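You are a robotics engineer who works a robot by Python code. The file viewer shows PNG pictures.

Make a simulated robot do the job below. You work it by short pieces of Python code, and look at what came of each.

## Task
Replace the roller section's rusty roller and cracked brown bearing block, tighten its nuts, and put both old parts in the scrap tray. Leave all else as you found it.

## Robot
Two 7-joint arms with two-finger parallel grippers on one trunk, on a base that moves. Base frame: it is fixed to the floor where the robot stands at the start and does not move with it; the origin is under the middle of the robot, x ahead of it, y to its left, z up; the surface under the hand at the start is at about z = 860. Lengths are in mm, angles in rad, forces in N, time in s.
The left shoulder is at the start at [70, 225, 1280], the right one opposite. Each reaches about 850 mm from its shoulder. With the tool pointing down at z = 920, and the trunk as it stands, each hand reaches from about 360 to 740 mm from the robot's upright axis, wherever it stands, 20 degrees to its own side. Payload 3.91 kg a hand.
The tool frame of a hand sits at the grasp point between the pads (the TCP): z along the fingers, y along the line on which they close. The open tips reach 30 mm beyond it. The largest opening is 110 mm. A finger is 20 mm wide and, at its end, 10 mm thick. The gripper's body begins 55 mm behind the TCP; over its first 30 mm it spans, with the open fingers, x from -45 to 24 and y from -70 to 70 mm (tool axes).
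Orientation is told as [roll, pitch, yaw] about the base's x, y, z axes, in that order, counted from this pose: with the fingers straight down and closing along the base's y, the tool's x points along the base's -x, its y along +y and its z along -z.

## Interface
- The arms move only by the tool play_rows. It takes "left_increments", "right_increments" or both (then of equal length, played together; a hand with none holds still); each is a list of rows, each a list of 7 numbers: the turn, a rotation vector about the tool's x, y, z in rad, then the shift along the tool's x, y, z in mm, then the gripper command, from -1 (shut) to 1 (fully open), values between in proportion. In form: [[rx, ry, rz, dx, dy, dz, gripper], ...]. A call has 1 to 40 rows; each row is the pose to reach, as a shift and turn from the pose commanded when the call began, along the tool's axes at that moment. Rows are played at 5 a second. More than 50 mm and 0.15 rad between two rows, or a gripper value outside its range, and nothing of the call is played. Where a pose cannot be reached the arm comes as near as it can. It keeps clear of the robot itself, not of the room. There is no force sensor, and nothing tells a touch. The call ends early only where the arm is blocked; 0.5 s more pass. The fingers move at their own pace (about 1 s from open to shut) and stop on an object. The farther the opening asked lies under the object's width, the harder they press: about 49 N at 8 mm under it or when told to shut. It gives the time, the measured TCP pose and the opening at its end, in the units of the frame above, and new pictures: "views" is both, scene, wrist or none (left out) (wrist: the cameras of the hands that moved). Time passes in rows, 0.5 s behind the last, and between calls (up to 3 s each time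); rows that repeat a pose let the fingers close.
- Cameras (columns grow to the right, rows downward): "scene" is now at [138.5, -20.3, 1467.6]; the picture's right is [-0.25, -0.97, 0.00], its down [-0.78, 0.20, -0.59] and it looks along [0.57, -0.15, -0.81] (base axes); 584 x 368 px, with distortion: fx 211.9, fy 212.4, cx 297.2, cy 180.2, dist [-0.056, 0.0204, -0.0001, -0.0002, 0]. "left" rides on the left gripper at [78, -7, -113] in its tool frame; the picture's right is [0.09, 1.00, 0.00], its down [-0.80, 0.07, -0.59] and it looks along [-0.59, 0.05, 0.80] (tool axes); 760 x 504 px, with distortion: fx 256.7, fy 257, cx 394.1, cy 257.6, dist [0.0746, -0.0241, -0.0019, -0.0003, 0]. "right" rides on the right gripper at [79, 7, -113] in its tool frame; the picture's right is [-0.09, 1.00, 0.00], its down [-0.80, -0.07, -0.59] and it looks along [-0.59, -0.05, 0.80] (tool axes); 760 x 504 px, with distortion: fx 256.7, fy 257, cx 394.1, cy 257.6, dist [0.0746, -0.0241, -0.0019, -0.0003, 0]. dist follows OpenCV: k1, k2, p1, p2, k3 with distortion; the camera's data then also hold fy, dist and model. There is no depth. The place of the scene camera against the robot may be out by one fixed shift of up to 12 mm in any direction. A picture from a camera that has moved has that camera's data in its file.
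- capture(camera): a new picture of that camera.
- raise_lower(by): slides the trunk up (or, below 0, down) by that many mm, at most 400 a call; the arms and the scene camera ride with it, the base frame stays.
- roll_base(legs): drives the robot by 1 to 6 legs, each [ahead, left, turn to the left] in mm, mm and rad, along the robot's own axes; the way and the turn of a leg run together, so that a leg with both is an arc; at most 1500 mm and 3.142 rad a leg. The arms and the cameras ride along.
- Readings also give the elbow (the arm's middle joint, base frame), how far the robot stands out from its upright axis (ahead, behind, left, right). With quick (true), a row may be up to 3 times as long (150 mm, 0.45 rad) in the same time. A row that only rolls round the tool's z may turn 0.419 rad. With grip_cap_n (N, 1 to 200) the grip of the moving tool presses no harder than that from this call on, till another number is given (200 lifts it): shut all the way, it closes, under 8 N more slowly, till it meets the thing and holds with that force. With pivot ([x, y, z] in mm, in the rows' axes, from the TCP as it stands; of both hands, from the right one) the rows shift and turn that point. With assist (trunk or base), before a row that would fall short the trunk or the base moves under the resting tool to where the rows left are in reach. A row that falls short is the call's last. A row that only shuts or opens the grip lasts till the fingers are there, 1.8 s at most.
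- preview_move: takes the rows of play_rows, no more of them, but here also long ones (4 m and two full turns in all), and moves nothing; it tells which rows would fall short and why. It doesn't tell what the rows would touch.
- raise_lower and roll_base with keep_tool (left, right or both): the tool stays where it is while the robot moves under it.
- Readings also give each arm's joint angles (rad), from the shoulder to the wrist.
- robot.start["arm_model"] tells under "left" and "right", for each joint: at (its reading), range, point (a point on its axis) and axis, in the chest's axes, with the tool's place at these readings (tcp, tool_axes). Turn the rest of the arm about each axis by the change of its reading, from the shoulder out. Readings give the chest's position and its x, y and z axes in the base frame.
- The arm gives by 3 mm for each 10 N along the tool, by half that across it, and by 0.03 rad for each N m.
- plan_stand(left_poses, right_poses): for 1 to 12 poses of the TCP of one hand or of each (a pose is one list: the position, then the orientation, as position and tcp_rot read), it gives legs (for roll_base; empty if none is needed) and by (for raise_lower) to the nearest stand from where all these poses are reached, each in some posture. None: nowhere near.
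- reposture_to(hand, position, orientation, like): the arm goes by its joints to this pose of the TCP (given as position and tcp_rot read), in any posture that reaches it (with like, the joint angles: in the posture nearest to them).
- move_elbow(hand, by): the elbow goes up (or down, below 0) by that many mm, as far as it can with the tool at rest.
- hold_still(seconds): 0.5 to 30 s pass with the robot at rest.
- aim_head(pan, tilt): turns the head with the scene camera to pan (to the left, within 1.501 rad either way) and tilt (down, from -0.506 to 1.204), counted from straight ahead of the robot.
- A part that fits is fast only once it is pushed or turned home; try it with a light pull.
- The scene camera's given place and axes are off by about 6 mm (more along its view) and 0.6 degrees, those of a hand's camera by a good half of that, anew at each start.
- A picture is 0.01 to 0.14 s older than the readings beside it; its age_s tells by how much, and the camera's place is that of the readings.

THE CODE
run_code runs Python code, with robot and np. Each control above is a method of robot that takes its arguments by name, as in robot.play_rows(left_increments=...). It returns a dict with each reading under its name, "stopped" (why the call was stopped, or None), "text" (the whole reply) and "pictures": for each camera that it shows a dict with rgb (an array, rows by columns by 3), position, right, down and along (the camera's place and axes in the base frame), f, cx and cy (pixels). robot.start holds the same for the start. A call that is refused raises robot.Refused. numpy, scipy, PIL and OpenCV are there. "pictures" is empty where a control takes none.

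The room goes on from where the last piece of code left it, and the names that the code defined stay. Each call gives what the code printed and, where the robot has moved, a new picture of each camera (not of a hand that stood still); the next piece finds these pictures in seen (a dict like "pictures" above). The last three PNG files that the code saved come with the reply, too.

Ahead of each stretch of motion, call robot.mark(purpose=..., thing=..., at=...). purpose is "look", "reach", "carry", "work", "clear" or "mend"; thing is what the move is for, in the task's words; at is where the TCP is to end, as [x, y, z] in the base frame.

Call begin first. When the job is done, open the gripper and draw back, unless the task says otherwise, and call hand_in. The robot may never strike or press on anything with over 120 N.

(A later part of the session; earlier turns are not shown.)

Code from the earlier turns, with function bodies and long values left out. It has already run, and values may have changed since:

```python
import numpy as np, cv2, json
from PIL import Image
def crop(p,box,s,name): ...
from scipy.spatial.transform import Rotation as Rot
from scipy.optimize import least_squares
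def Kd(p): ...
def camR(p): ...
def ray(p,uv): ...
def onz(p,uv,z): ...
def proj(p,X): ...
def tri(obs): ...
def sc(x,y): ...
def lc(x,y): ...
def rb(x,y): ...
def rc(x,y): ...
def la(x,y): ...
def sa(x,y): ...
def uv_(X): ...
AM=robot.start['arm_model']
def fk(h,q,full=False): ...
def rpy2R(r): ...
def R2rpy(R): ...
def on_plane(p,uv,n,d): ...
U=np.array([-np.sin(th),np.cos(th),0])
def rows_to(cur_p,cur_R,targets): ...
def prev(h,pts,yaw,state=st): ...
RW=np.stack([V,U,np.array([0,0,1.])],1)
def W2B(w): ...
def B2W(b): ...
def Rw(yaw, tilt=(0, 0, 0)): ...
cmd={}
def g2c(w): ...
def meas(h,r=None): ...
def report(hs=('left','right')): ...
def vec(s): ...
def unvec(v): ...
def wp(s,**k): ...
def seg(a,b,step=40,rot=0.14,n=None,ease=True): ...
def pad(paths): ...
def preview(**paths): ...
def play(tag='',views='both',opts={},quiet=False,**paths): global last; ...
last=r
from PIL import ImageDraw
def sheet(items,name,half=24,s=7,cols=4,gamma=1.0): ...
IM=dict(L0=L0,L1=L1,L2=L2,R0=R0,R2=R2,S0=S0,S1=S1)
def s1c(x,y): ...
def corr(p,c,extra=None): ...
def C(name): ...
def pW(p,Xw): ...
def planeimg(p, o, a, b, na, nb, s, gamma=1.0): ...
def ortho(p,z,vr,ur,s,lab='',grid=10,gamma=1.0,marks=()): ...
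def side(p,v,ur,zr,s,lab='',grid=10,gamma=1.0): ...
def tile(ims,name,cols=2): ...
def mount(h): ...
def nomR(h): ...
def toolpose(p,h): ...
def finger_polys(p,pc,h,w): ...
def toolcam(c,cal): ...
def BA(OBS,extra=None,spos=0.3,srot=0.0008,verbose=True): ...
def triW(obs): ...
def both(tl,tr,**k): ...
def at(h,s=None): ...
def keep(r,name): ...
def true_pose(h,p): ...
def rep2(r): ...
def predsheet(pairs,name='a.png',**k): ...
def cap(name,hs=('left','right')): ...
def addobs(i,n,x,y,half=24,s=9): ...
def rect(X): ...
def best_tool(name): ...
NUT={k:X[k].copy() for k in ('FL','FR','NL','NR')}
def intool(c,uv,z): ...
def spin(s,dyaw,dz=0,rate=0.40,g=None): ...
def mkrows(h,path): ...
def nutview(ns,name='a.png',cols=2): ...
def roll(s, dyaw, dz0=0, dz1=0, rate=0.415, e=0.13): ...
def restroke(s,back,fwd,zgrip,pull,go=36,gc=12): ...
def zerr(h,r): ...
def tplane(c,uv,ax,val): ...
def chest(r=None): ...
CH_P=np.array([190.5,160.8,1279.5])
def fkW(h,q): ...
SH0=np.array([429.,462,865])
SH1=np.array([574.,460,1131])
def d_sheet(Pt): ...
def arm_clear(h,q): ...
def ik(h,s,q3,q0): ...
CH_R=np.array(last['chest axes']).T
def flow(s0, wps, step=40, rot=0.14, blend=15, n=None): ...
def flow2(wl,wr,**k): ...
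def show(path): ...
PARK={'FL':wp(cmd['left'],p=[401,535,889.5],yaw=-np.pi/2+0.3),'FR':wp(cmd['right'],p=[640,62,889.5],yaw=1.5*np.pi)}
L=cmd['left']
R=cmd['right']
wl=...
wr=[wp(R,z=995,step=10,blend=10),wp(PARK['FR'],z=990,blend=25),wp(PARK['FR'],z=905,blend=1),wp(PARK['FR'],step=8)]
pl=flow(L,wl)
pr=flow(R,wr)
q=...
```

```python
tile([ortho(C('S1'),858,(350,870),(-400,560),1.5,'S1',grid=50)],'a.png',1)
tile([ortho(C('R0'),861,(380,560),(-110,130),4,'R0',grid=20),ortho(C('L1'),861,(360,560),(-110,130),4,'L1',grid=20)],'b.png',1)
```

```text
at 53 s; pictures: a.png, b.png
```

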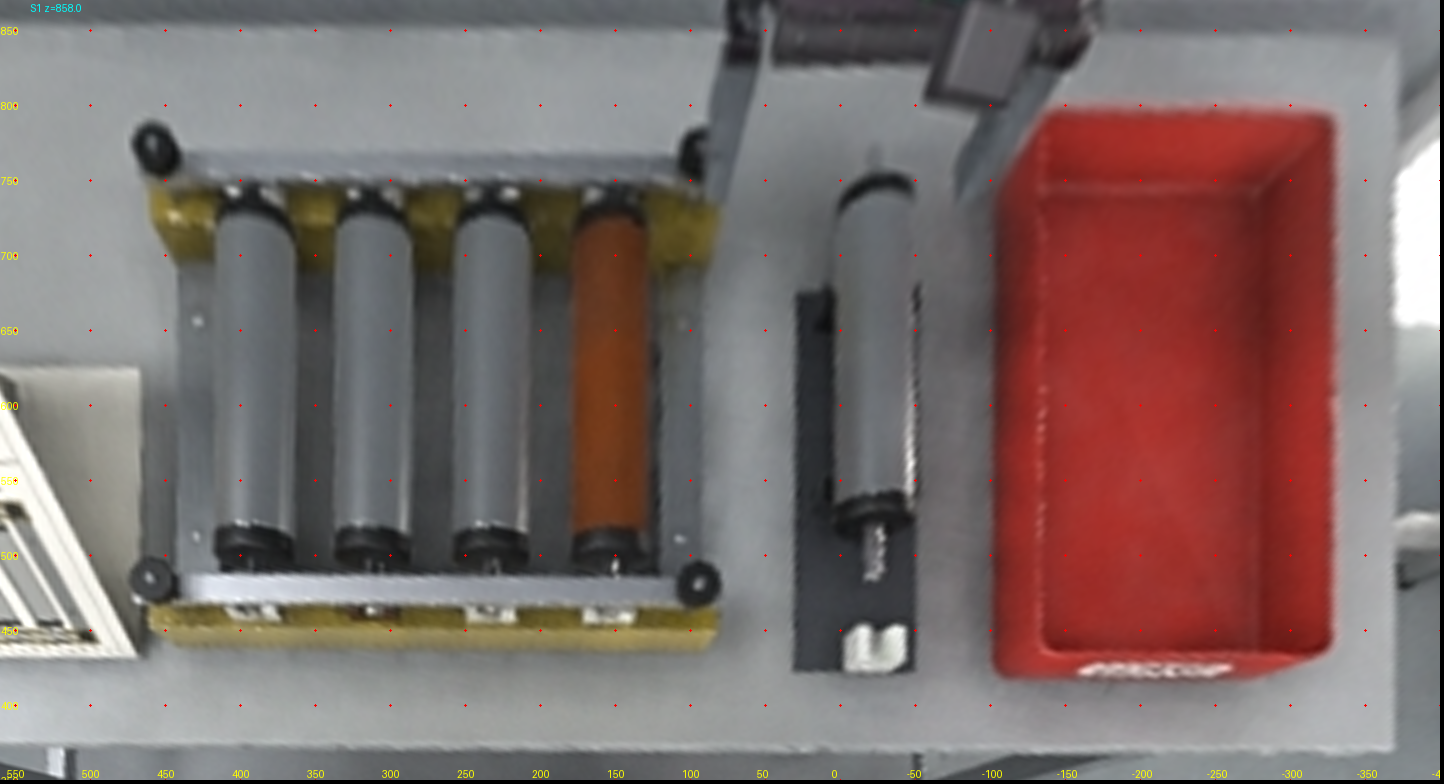

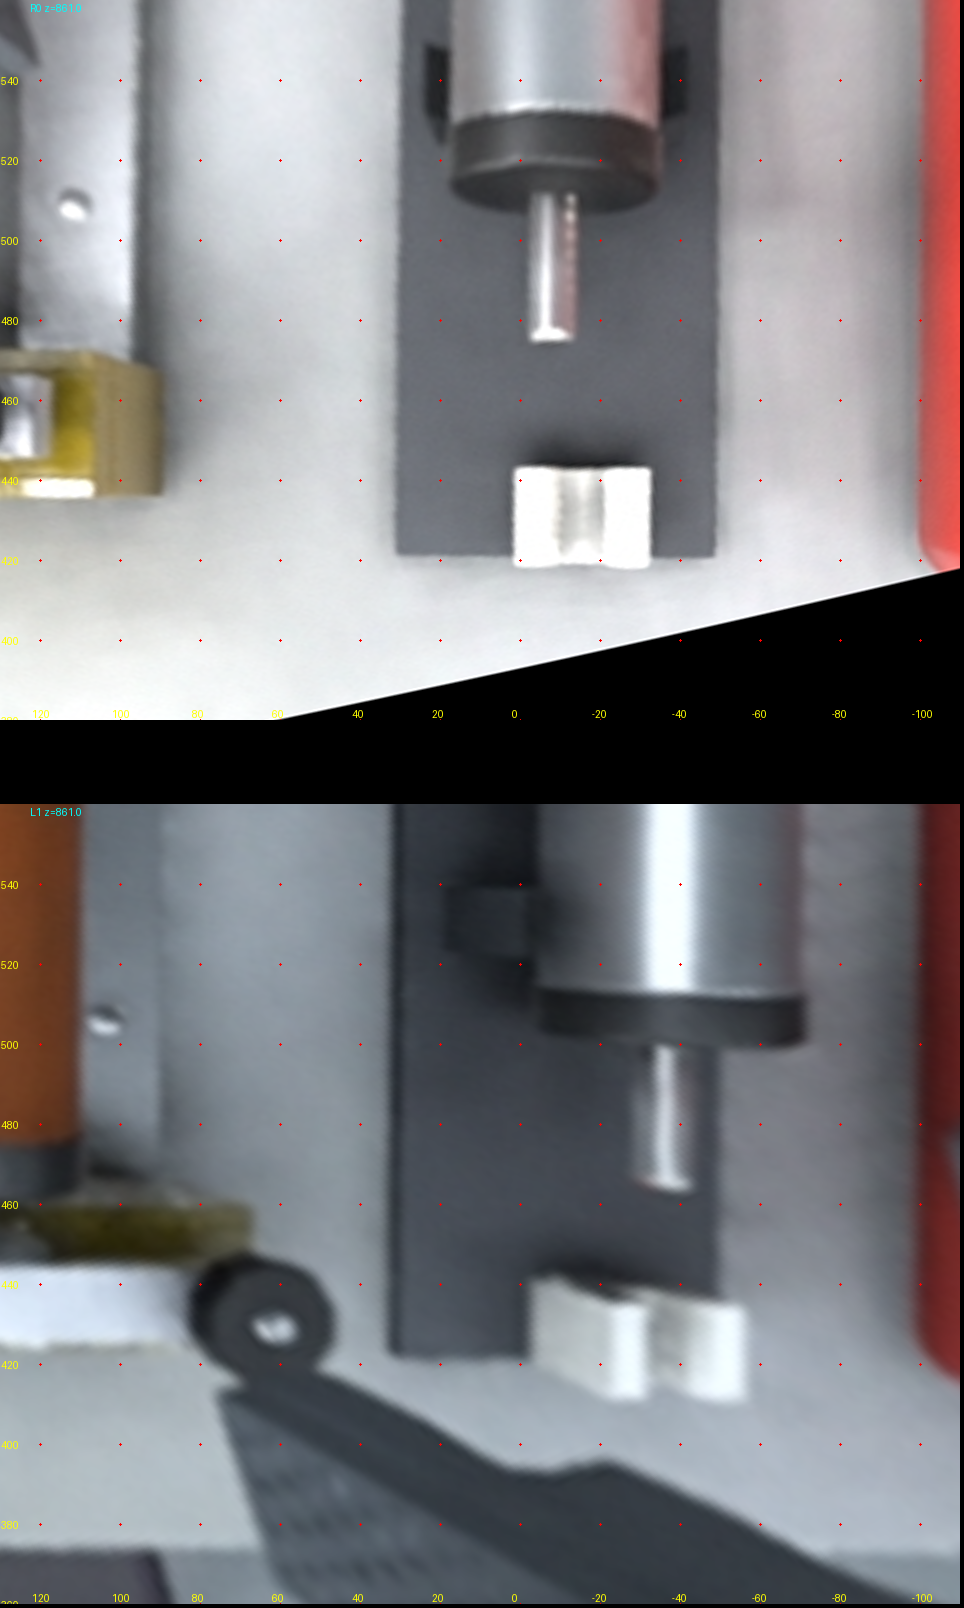

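```python
PARK['FL']=wp(L,p=[402,470,889.5],yaw=-0.9)
wl=[wp(L,z=992,step=10,blend=10),wp(L,p=[630,365,996],yaw=0.3,blend=50),wp(L,p=[440,365,990],yaw=-0.3,blend=50),wp(PARK['FL'],z=978,blend=12),wp(PARK['FL'],z=905,blend=1),wp(PARK['FL'],step=8)]
pl=flow(L,wl); pr=flow(R,wr,n=len(pl)); show(pl[-10:])
txt=preview(left=pl,right=pr); print(txt)
if txt.startswith('every'):
    robot.mark(purpose='carry',thing='far nuts',at=at('left',pl[-1]))
    r=play('park far nuts',left=pl,right=pr); keep(r,'11'); print([round(zerr(h,r),1) for h in cmd]); rep2(r)
    nutview(['L10','L11','R10','R11'])
```

```text
[463.2 369.1 990.3] -0.25 [0. 0. 0.] 12
[440.6 383.1 988.2] -0.38 [0. 0. 0.] 12
[426.7 403.1 985.7] -0.52 [0. 0. 0.] 12
[417.7 426.6 983. ] -0.65 [0. 0. 0.] 12
[409.1 450.3 980.3] -0.79 [0. 0. 0.] 12
[402. 470. 965.] -0.9 [0. 0. 0.] 12
[402.  470.  926.3] -0.9 [0. 0. 0.] 12
[402.  470.  901.1] -0.9 [0. 0. 0.] 12
[402.  470.  893.4] -0.9 [0. 0. 0.] 12
[402.  470.  889.5] -0.9 [0. 0. 0.] 12
every row is in reach
left W [401.2 469.5 892. ] err [-0.8 -0.5  2.5] yaw -0.900 roterr [ 0.002  0.    -0.004] grip 23.0 q [1.634, 1.248, -2.197, 2.351, -1.133, -0.374, 1.677] elbow [ 304.  715. 1274.]
right W [637.1  61.3 894.3] err [-2.9 -0.7  4.8] yaw 4.712 roterr [0.001 0.001 0.007] grip 23.7 q [1.716, 0.44, -2.199, 1.524, -1.007, 0.154, -2.058] elbow [ 471. -126. 1307.]
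t 56.5 stopped None chest [186.9, 162.3, 1277.8]
[np.float64(3.3), np.float64(4.7)]
 cam-derived left [401.8 469.2 893.6] err [-0.2 -0.8  4.1] rot [ 1.  0. -4.]
 cam-derived right [638.8  62.  894.1] err [-1.2 -0.   4.6] rot [ 2. -2.  9.]
at 57 s; pictures: scene, right, left, a.png
```

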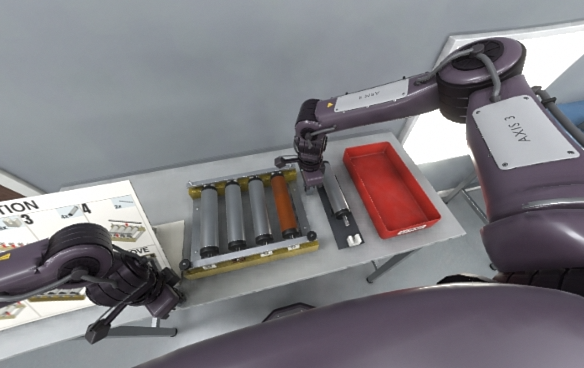

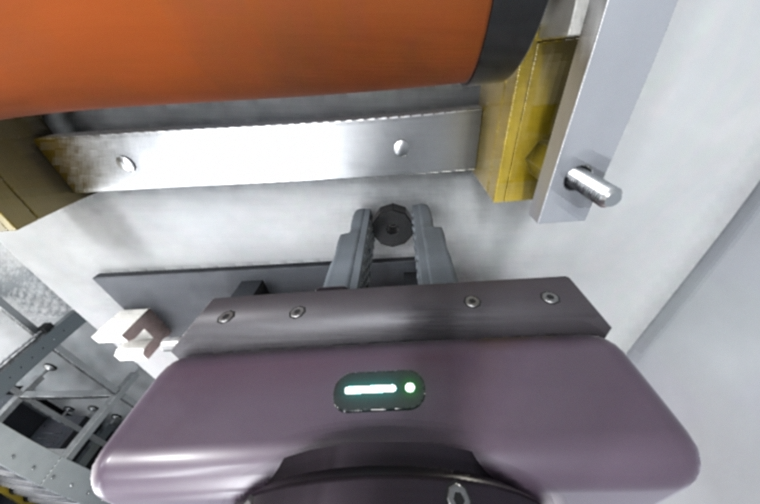

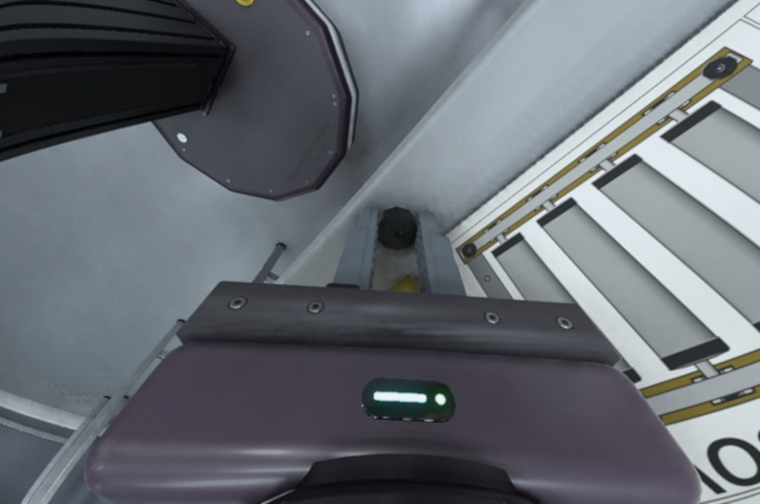

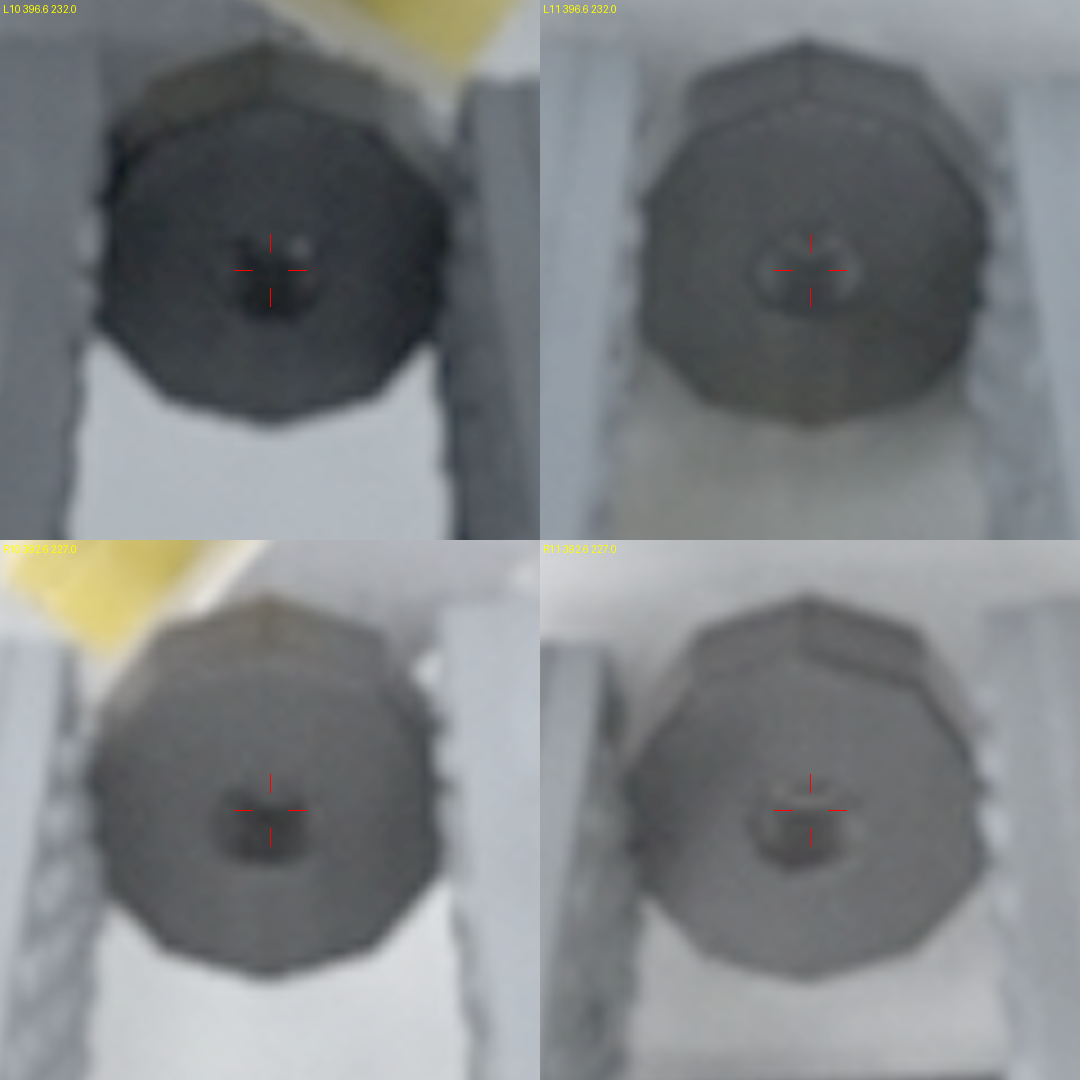

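```python
for k in PARK: PARK[k]=wp(PARK[k],z=893.5)
def edgeview(n,zs):
    p=C(n); line=pW(p,[SH0+(SH1-SH0)*t for t in np.linspace(0,1,20)])
    return [(n+' z%d'%z,IM[n],pW(p,SH0+(SH1-SH0)*(z-SH0[2])/(SH1[2]-SH0[2]))[0],[line]) for z in zs]
sheet(edgeview('L1',[880,930,980,1020])+edgeview('L0',[870,930,980,1030])+edgeview('S1',[870,980,1060,1131])+edgeview('Sa',[870,980,1060,1131]),'a.png',half=14,s=11,cols=4)
crop(IM['R11'],(470,100,670,260),6,'b.png')
```

```text
at 57 s; pictures: a.png, b.png
```

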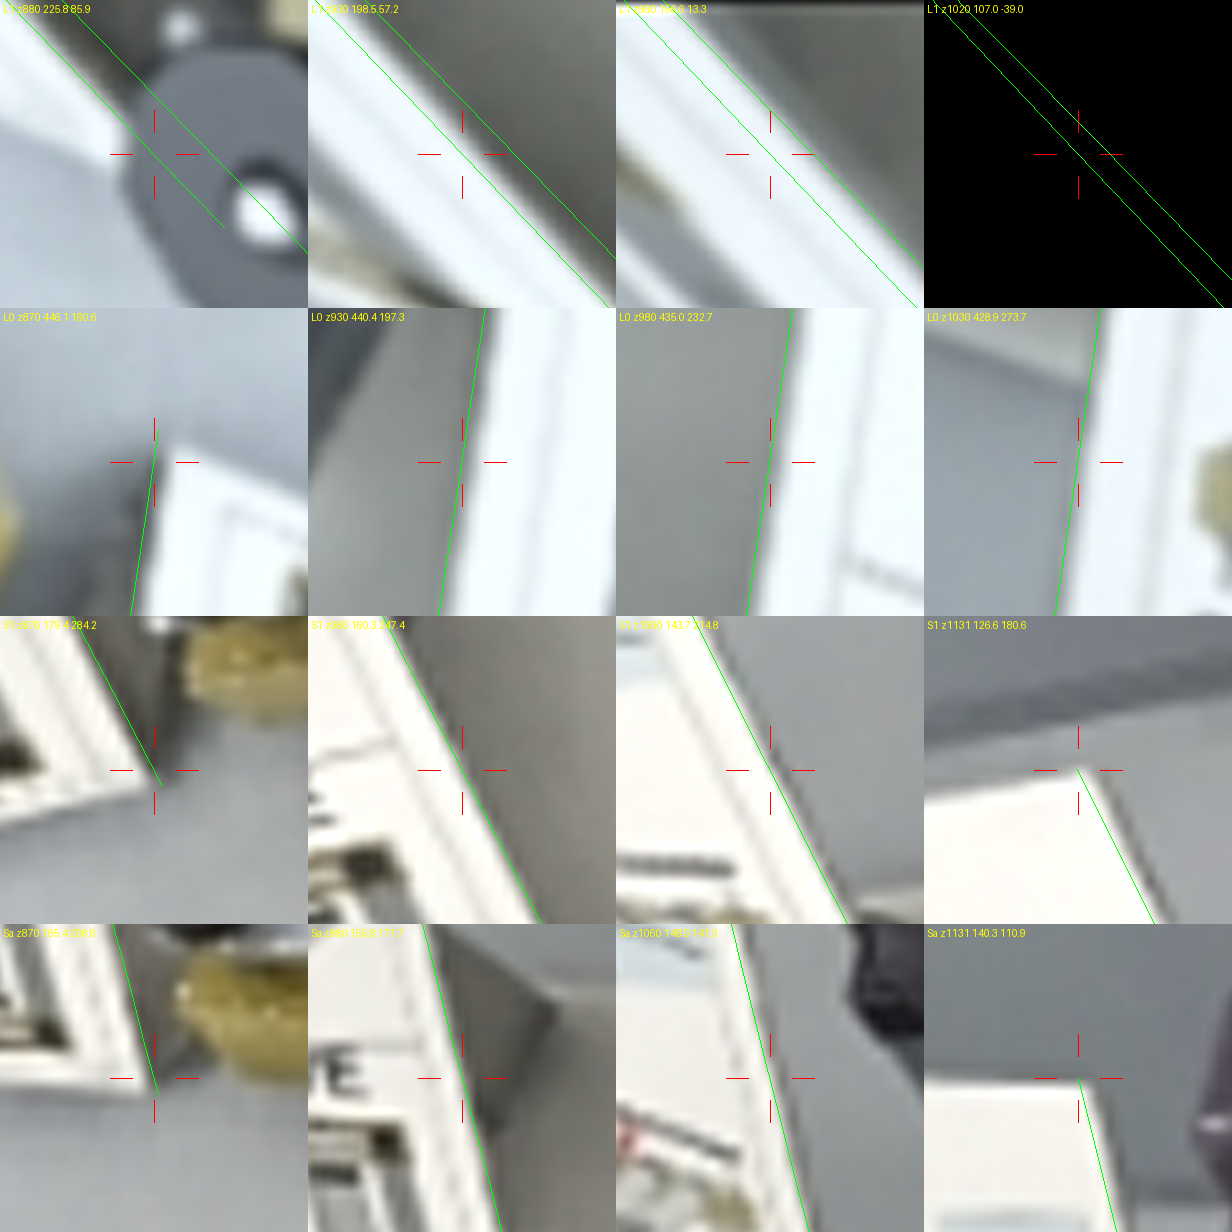

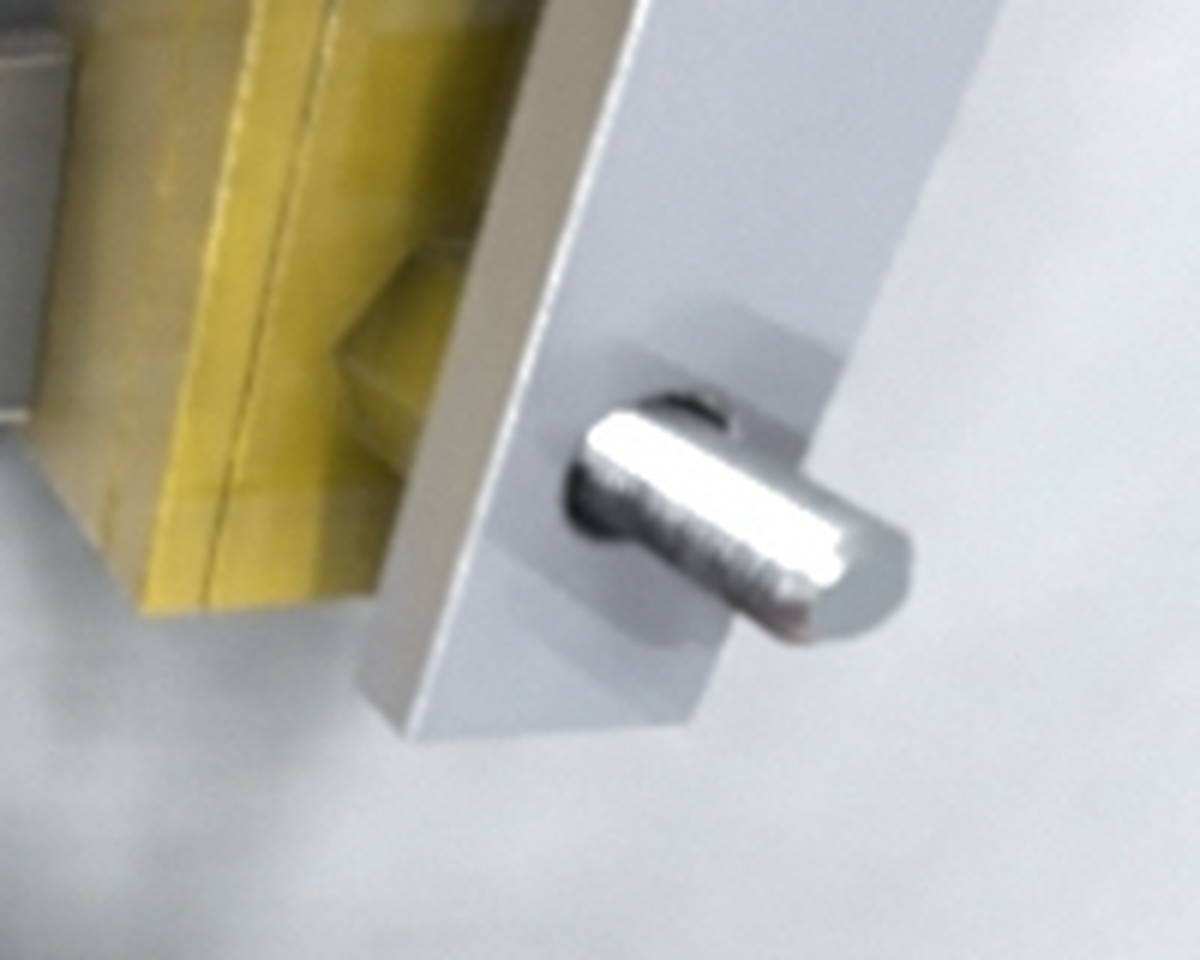

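```python
def release(h,z=None,g=38):
    s=cmd[h]; a=wp(s,z=z) if z is not None else dict(s)
    return ([a] if z is not None else [])+[wp(a,g=g)]
pl=release('left',893.5); pr=release('right',893.5)
YL0,YR0=-2.40,3.0; STK=2.45
wl=[wp(pl[-1],z=975,step=25,blend=12),wp(pl[-1],p=[*NUT['NL'][:2],998],yaw=YL0)]
wr=[wp(pr[-1],z=985,step=25,blend=20),wp(pr[-1],p=[*NUT['NR'][:2],998],yaw=YR0)]
n=max(len(flow(pl[-1],wl)),len(flow(pr[-1],wr)))
pl+=flow(pl[-1],wl,n=n); pr+=flow(pr[-1],wr,n=n)
txt=preview(left=pl,right=pr); print(len(pl),txt)
if txt.startswith('every'):
    robot.mark(purpose='reach',thing='near nuts',at=at('left',pl[-1]))
    r=play('hover near',left=pl,right=pr); keep(r,'12'); rep2(r)
    tile([ortho(C('L12'),940,(433,473),(403,443),12,'L12',gamma=.5,marks=[(*NUT['NL'][:2],12.5)]),ortho(C('R12'),940,(431,471),(88,128),12,'R12',gamma=.5,marks=[(*NUT['NR'][:2],12.5)])],'a.png')
```

```text
19 every row is in reach
left W [453.4 422.9 997.4] err [-0.3 -0.5 -0.6] yaw -2.400 roterr [-0.001  0.001 -0.005] grip 38.1 q [1.902, 1.044, -2.011, 2.379, -1.347, 0.007, 0.463] elbow [ 353.  685. 1327.]
right W [449.5 107.3 998.4] err [-2.  -0.7  0.4] yaw 3.000 roterr [-0.004  0.006 -0.005] grip 37.7 q [1.873, 0.586, -1.937, 2.302, -1.262, 0.061, 0.257] elbow [ 448. -166. 1350.]
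t 61.1 stopped None chest [187.3, 161.2, 1280.2]
 cam-derived left [454.6 423.4 997.6] err [ 1.  -0.  -0.4] rot [-2.  3. -7.]
 cam-derived right [449.6 107.9 997.1] err [-1.9 -0.1 -0.9] rot [-4.  6. -4.]
at 61 s; pictures: scene, right, left, a.png
```

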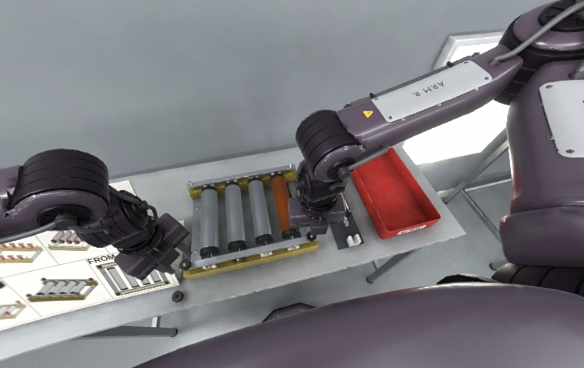

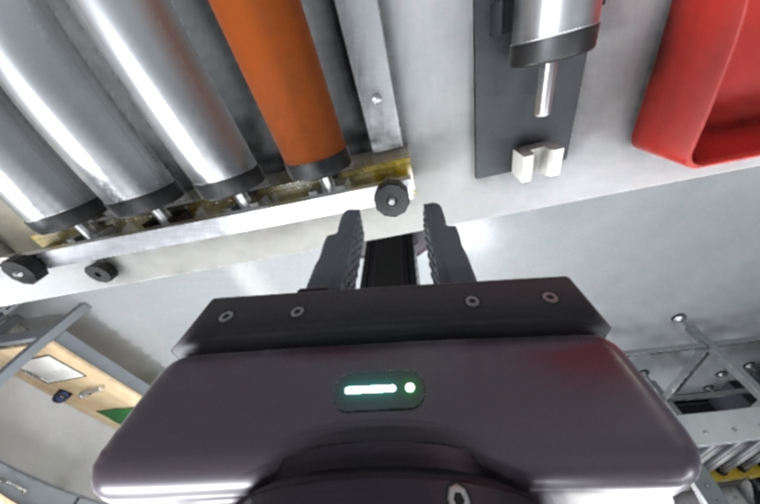

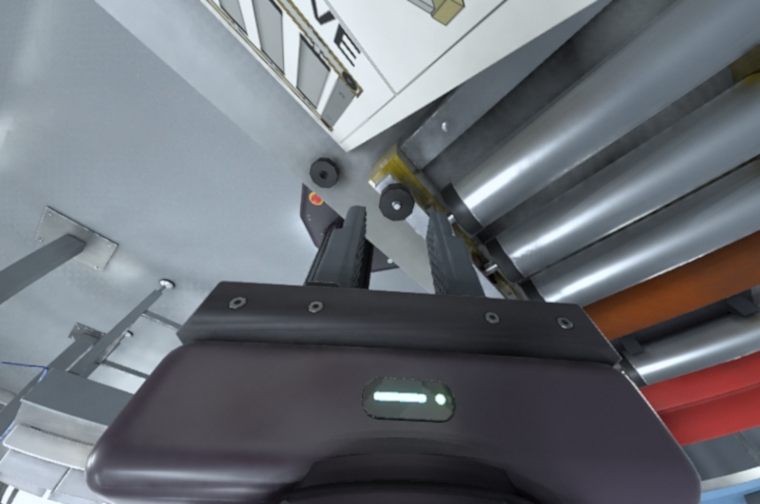

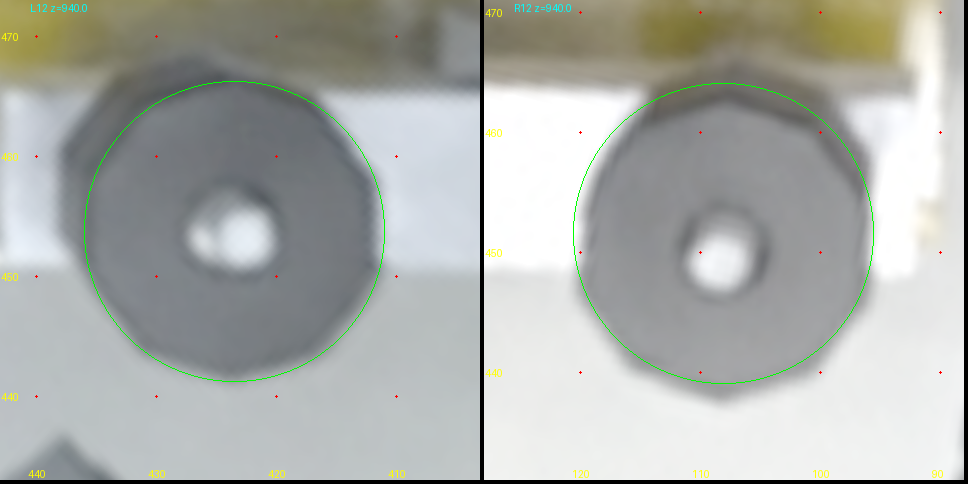

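```python
p=C('L12')
for uv in ((345,150),(420,107),(500,61),(600,3)):
    print(uv,[B2W(on_plane(p,uv,U,u)).round(0) for u in (460,463)])
nrm=np.array([SH1[2]-SH0[2],0,-(SH1[0]-SH0[0])]);nrm/=np.linalg.norm(nrm)
for uv in ((345,150),(420,107),(500,61),(600,3)):
    print(uv,B2W(on_plane(p,uv,RW@nrm,nrm@SH0)).round(0))
im=Image.fromarray(IM['L12']['rgb']).crop((300,0,660,200)).resize((1440,800),Image.BICUBIC); d=ImageDraw.Draw(im)
pts=pW(p,[SH0+(SH1-SH0)*t for t in np.linspace(0,.78,20)]); d.line([((x-300+.5)*4,(y+.5)*4) for x,y in pts],fill=(0,255,0)); im.save('a.png')
```

```text
(345, 150) [array([391., 460., 735.]), array([408., 463., 787.])]
(420, 107) [array([504., 460., 957.]), array([505., 463., 978.])]
(500, 61) [array([ 530.,  460., 1010.]), array([ 527.,  463., 1024.])]
(600, 3) [array([ 543.,  460., 1036.]), array([ 538.,  463., 1046.])]
(345, 150) [436. 468. 877.]
(420, 107) [ 505.  467. 1005.]
(500, 61) [ 524.  466. 1039.]
(600, 3) [ 533.  466. 1056.]
at 61 s; pictures: a.png
```

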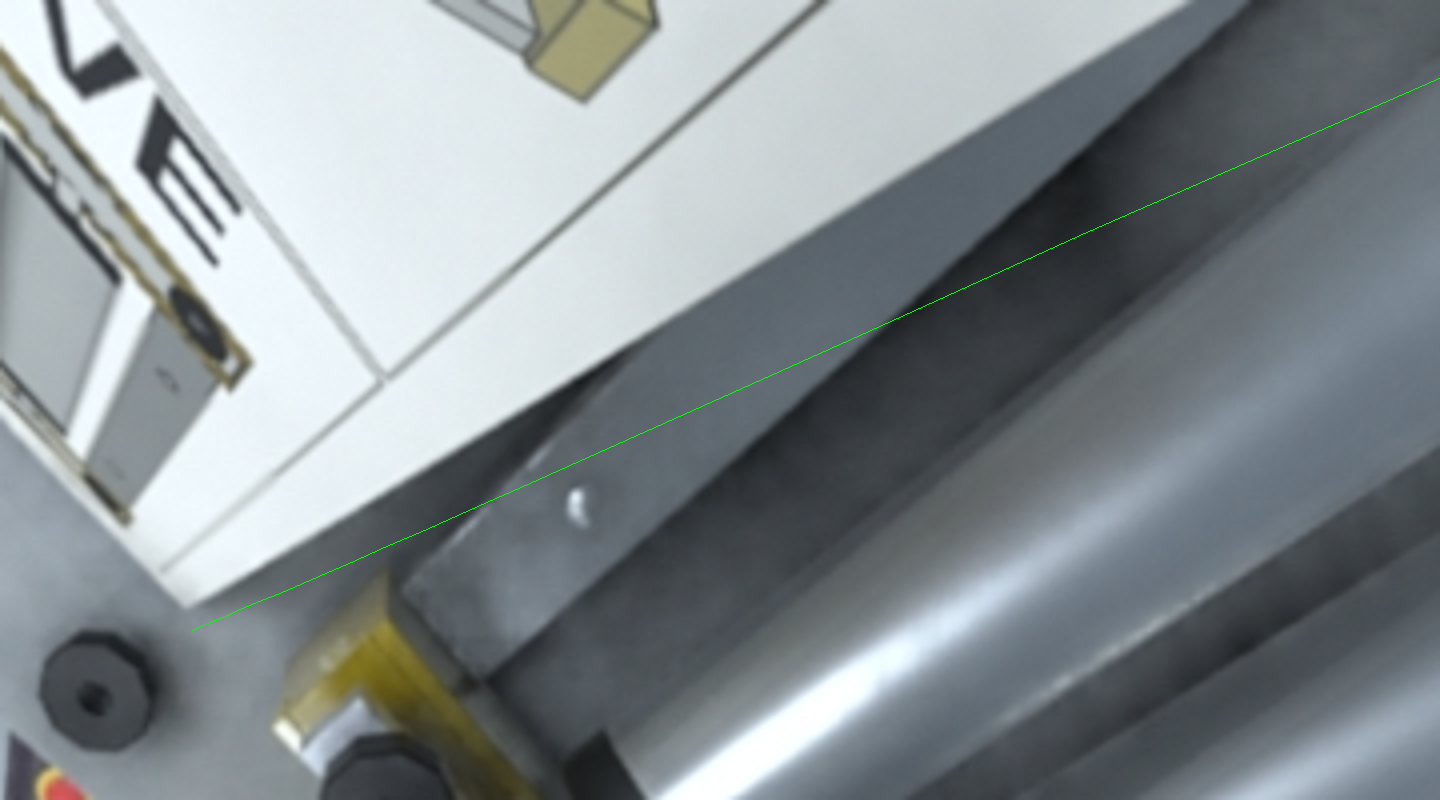

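```python
NUTC={'FL':np.array([703.4,421.7]),'FR':np.array([701.2,106.2]),'NL':NUT['NL'][:2]+[-0.6,0.3],'NR':NUT['NR'][:2]+[0.7,0.2]}
pl=seg(cmd['left'],wp(cmd['left'],p=[*NUTC['NL'],961]),step=15); pr=seg(cmd['right'],wp(cmd['right'],p=[*NUTC['NR'],961]),step=15)
pl+=[wp(pl[-1],g=12)]; pr+=[wp(pr[-1],g=12)]
r=play('grip near',left=pl,right=pr); keep(r,'13'); rep2(r)
ok=all(22<r[h+'_grip_width']<26 for h in cmd) and not r['stopped']
if ok:
    robot.mark(purpose='work',thing='near nuts',at=at('left'))
    pl=roll(cmd['left'],STK,dz1=.4); pr=roll(cmd['right'],STK,dz1=.4)
    print(preview(left=pl,right=pr))
    r=play('unscrew near 1',left=pl,right=pr); keep(r,'14'); rep2(r)
    nutview(['L13','L14','R13','R14'])
```

```text
left W [451.2 421.6 958.6] err [-1.9 -2.2 -2.4] yaw -2.400 roterr [-0.006  0.003 -0.001] grip 24.9 q [1.827, 1.018, -2.087, 2.337, -1.258, -0.106, 0.435] elbow [ 366.  679. 1314.]
right W [449.6 108.  962. ] err [-2.6 -0.2  1. ] yaw 3.000 roterr [-0.002  0.    -0.003] grip 24.6 q [1.808, 0.553, -2.018, 2.258, -1.201, -0.045, 0.227] elbow [ 454. -157. 1334.]
t 62.9 stopped None chest [186.5, 161.0, 1278.9]
 cam-derived left [453.1 422.8 959.2] err [-0.  -1.  -1.8] rot [-4.  1. -2.]
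 cam-derived right [450.2 108.5 960.4] err [-2.   0.3 -0.6] rot [-5.  1.  0.]
every row is in reach
left W [455.2 423.7 959.3] err [ 2.1 -0.1 -2.1] yaw 0.050 roterr [ 0.003 -0.003  0.   ] grip 24.9 q [1.717, 1.045, -1.955, 2.334, -1.332, -0.131, 2.878] elbow [ 365.  684. 1294.]
right W [450.  107.6 962.3] err [-2.3 -0.6  0.9] yaw 5.450 roterr [ 0.003 -0.     0.001] grip 24.6 q [1.993, 0.471, -2.201, 2.286, -1.007, 0.016, -2.176] elbow [ 451. -139. 1383.]
t 64.9 stopped None chest [189.1, 161.3, 1278.4]
 cam-derived left [454.7 423.1 959.2] err [ 1.6 -0.7 -2.2] rot [ 1. -3. -0.]
 cam-derived right [451.5 108.  961.2] err [-0.7 -0.2 -0.2] rot [ 3. -0.  1.]
at 65 s; pictures: scene, right, left, a.png
```

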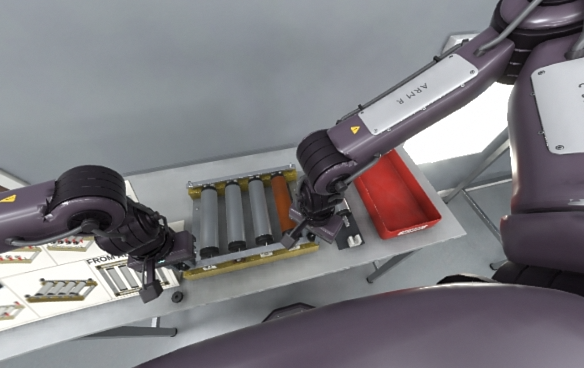

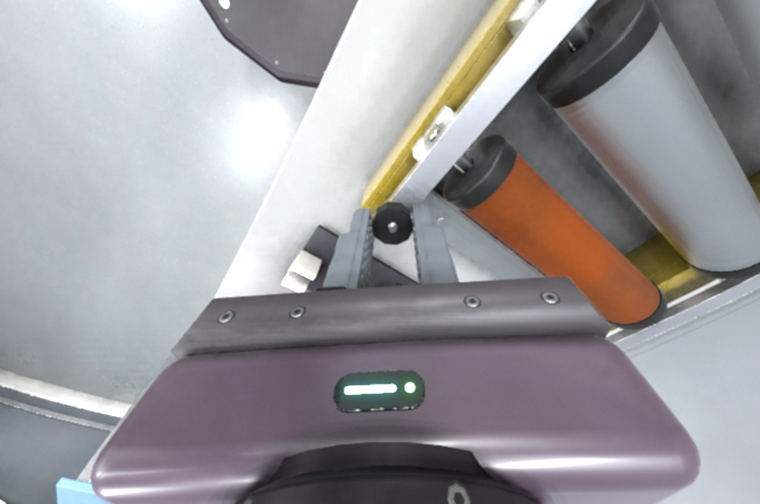

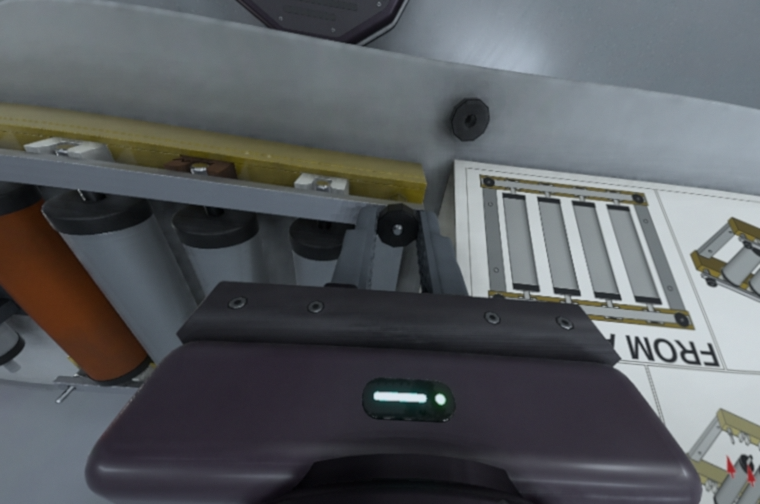

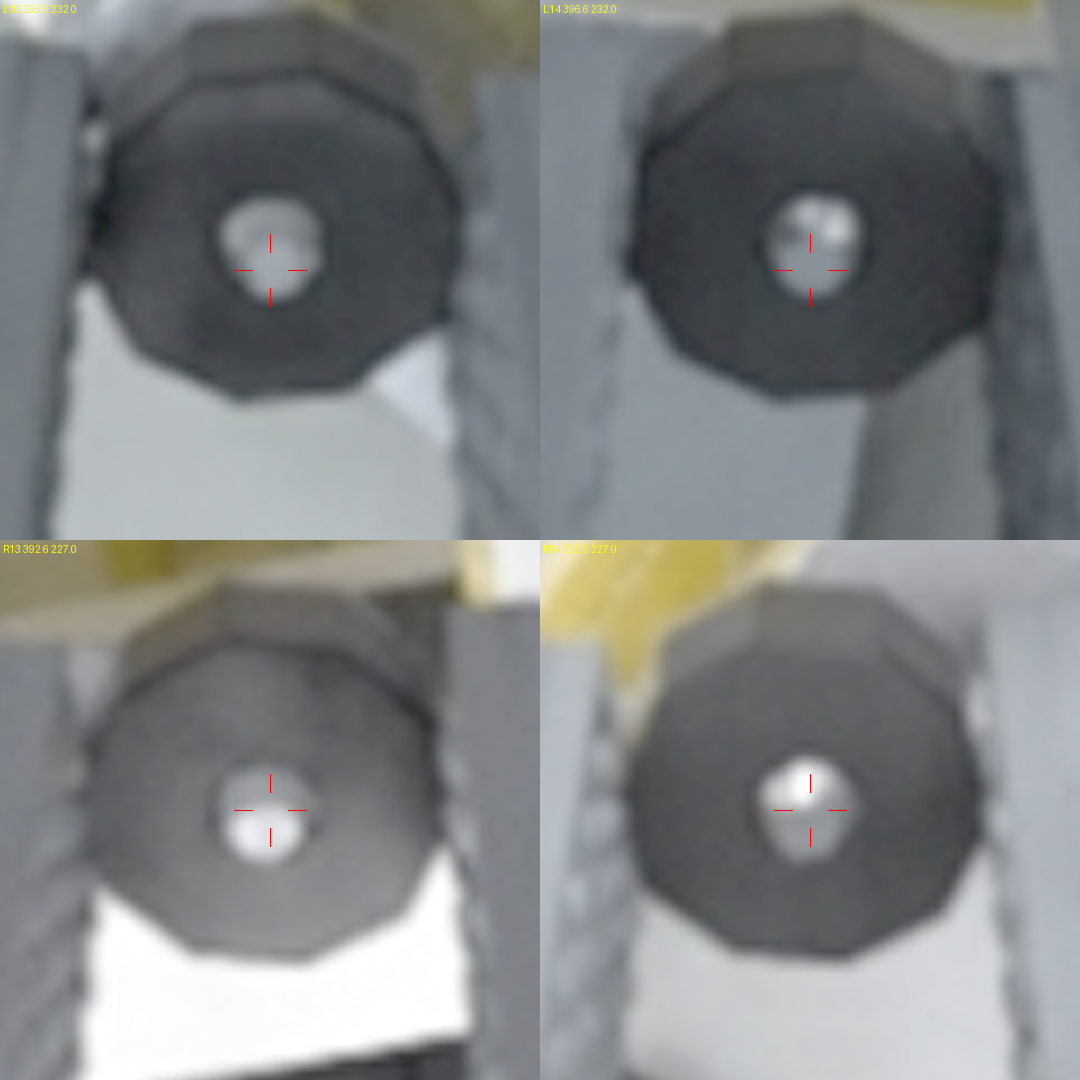

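```python
zg=961.4
for k in range(4):
    pl=restroke(cmd['left'],-STK,STK,zg+.4,.4); pr=restroke(cmd['right'],-STK,STK,zg,.4); zg+=.39
    pl+=restroke(pl[-1],-STK,STK,zg+.4,.4); pr+=restroke(pr[-1],-STK,STK,zg,.4); zg+=.39
    r=play('unscrew near %d'%(2*k+3),left=pl,right=pr,views='wrist',quiet=k<3); keep(r,'15_%d'%k)
    print(k,[round(zerr(h,r),1) for h in cmd],[r[h+'_grip_width'] for h in cmd],r['left_joint angles'][6],B2W(r['left_elbow']).round(0))
    if r['stopped'] or not all(22<r[h+'_grip_width']<26 for h in cmd): break
nutview(['L15_1','L15_3','R15_1','R15_3'])
```

```text
0 [np.float64(0.3), np.float64(0.4)] [23.5, 23.2] 2.873 [ 361.  688. 1297.]
1 [np.float64(-1.1), np.float64(1.2)] [23.0, 23.4] 2.887 [ 362.  686. 1296.]
2 [np.float64(0.6), np.float64(1.7)] [23.0, 23.4] 2.875 [ 356.  688. 1295.]
left W [454.2 423.6 964.6] err [ 1.2 -0.2 -0.3] yaw 0.050 roterr [-0.003 -0.006  0.004] grip 23.1 q [1.749, 1.047, -1.976, 2.342, -1.325, -0.119, 2.887] elbow [ 359.  685. 1303.]
right W [450.8 107.4 966.6] err [-1.5 -0.8  2.1] yaw 5.450 roterr [-0.004 -0.003  0.004] grip 23.4 q [1.993, 0.475, -2.19, 2.288, -1.023, 0.021, -2.178] elbow [ 449. -138. 1377.]
t 105.7 stopped None chest [189.5, 161.1, 1279.4]
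3 [np.float64(-0.7), np.float64(1.1)] [23.1, 23.4] 2.887 [ 359.  685. 1303.]
at 106 s; pictures: scene, right, left, a.png
```

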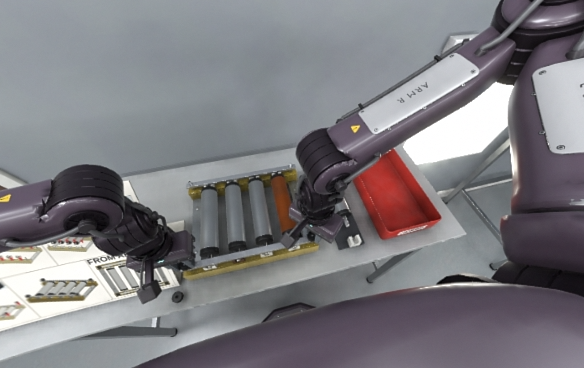

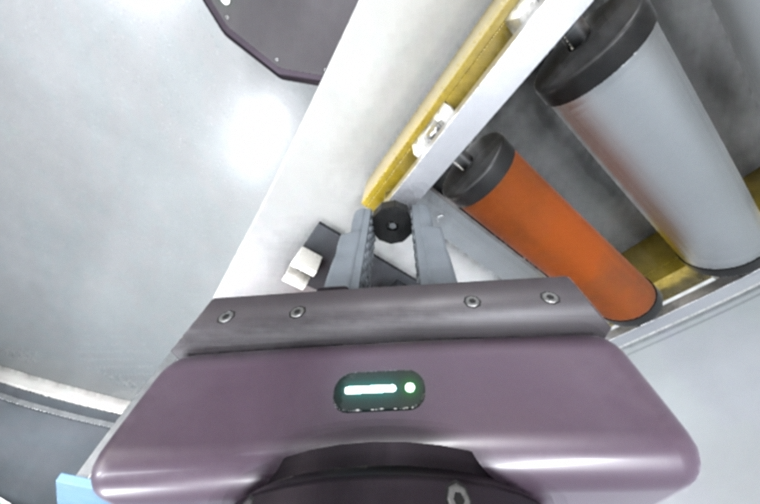

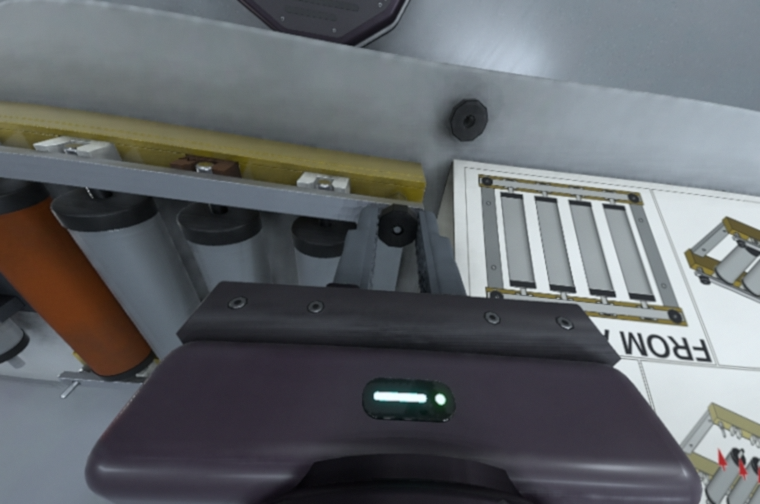

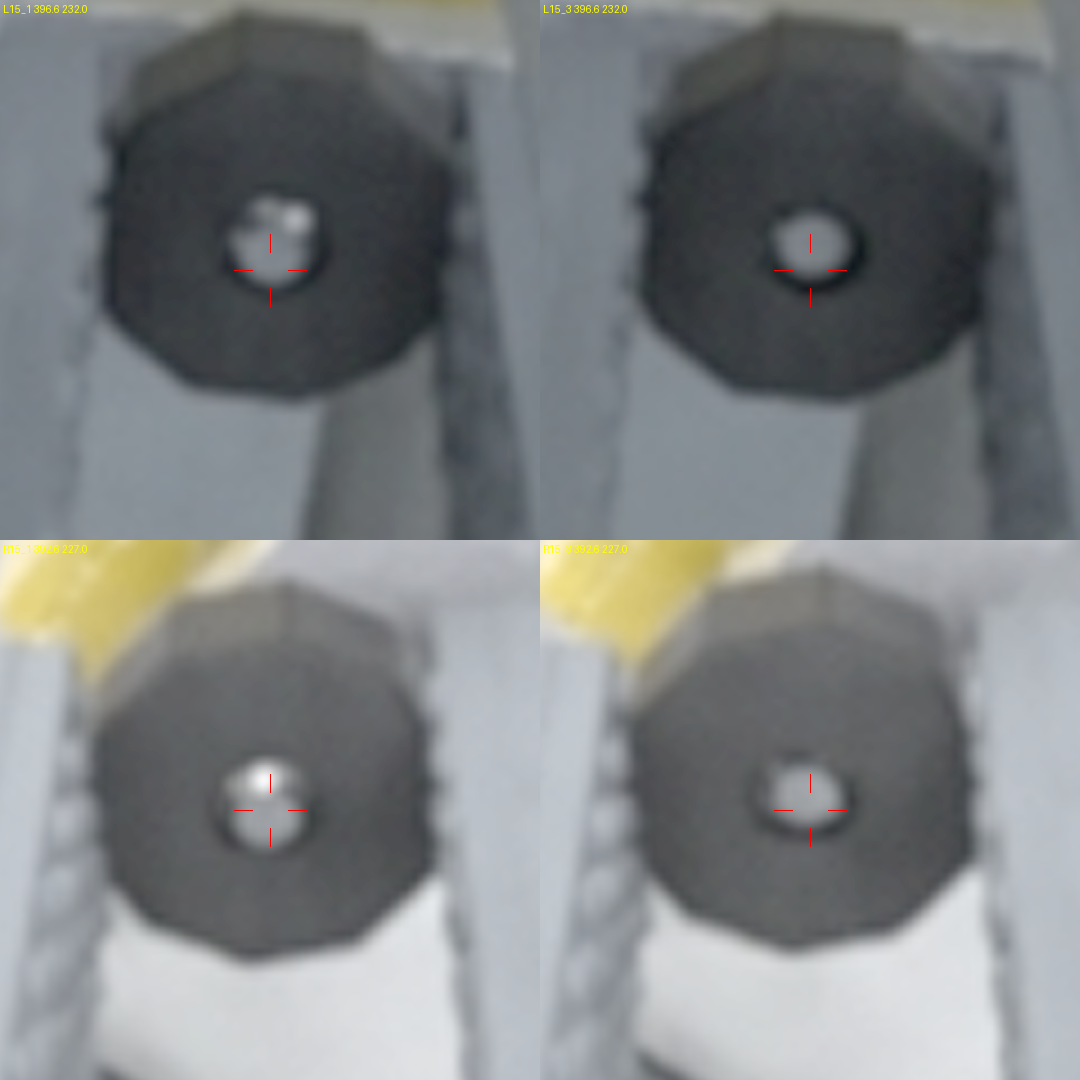

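```python
ns=[]
for k in range(2):
    pl=restroke(cmd['left'],-STK,STK,zg+.2,5.5); pr=restroke(cmd['right'],-STK,STK,zg-1.2,5.5); zg+=.39
    r=play('unscrew near %d'%(10+k),left=pl,right=pr,views='wrist'); keep(r,'16_%d'%k); e=[round(zerr(h,r),1) for h in cmd]; print(e); ns.append('16_%d'%k)
    if max(e)>-2.0: break
nutview(['L'+n for n in ns]+['R'+n for n in ns],cols=len(ns))
```

```text
left W [454.5 423.7 964.7] err [ 1.4 -0.1 -5.5] yaw 0.050 roterr [-0.005 -0.001  0.   ] grip 23.0 q [1.733, 1.051, -1.951, 2.346, -1.339, -0.117, 2.885] elbow [ 358.  686. 1297.]
right W [449.2 108.9 964.7] err [-3.   0.7 -4.1] yaw 5.450 roterr [-0.001  0.007 -0.   ] grip 23.0 q [1.983, 0.482, -2.175, 2.29, -1.033, 0.024, -2.175] elbow [ 451. -140. 1376.]
t 110.9 stopped None chest [190.4, 161.4, 1278.0]
[np.float64(-5.8), np.float64(-4.5)]
left W [453.6 424.9 969.9] err [ 0.5  1.1 -0.7] yaw 0.050 roterr [ 0.    -0.007 -0.003] grip 23.0 q [1.773, 1.047, -1.97, 2.351, -1.339, -0.096, 2.892] elbow [ 360.  688. 1301.]
right W [450.4 108.9 970. ] err [-1.8  0.7  0.8] yaw 5.450 roterr [-0.003  0.007  0.005] grip 23.0 q [1.995, 0.485, -2.166, 2.286, -1.044, 0.045, -2.182] elbow [ 449. -141. 1380.]
t 116.3 stopped None chest [188.4, 160.4, 1276.6]
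[np.float64(-0.8), np.float64(0.1)]
at 116 s; pictures: scene, right, left, a.png
```

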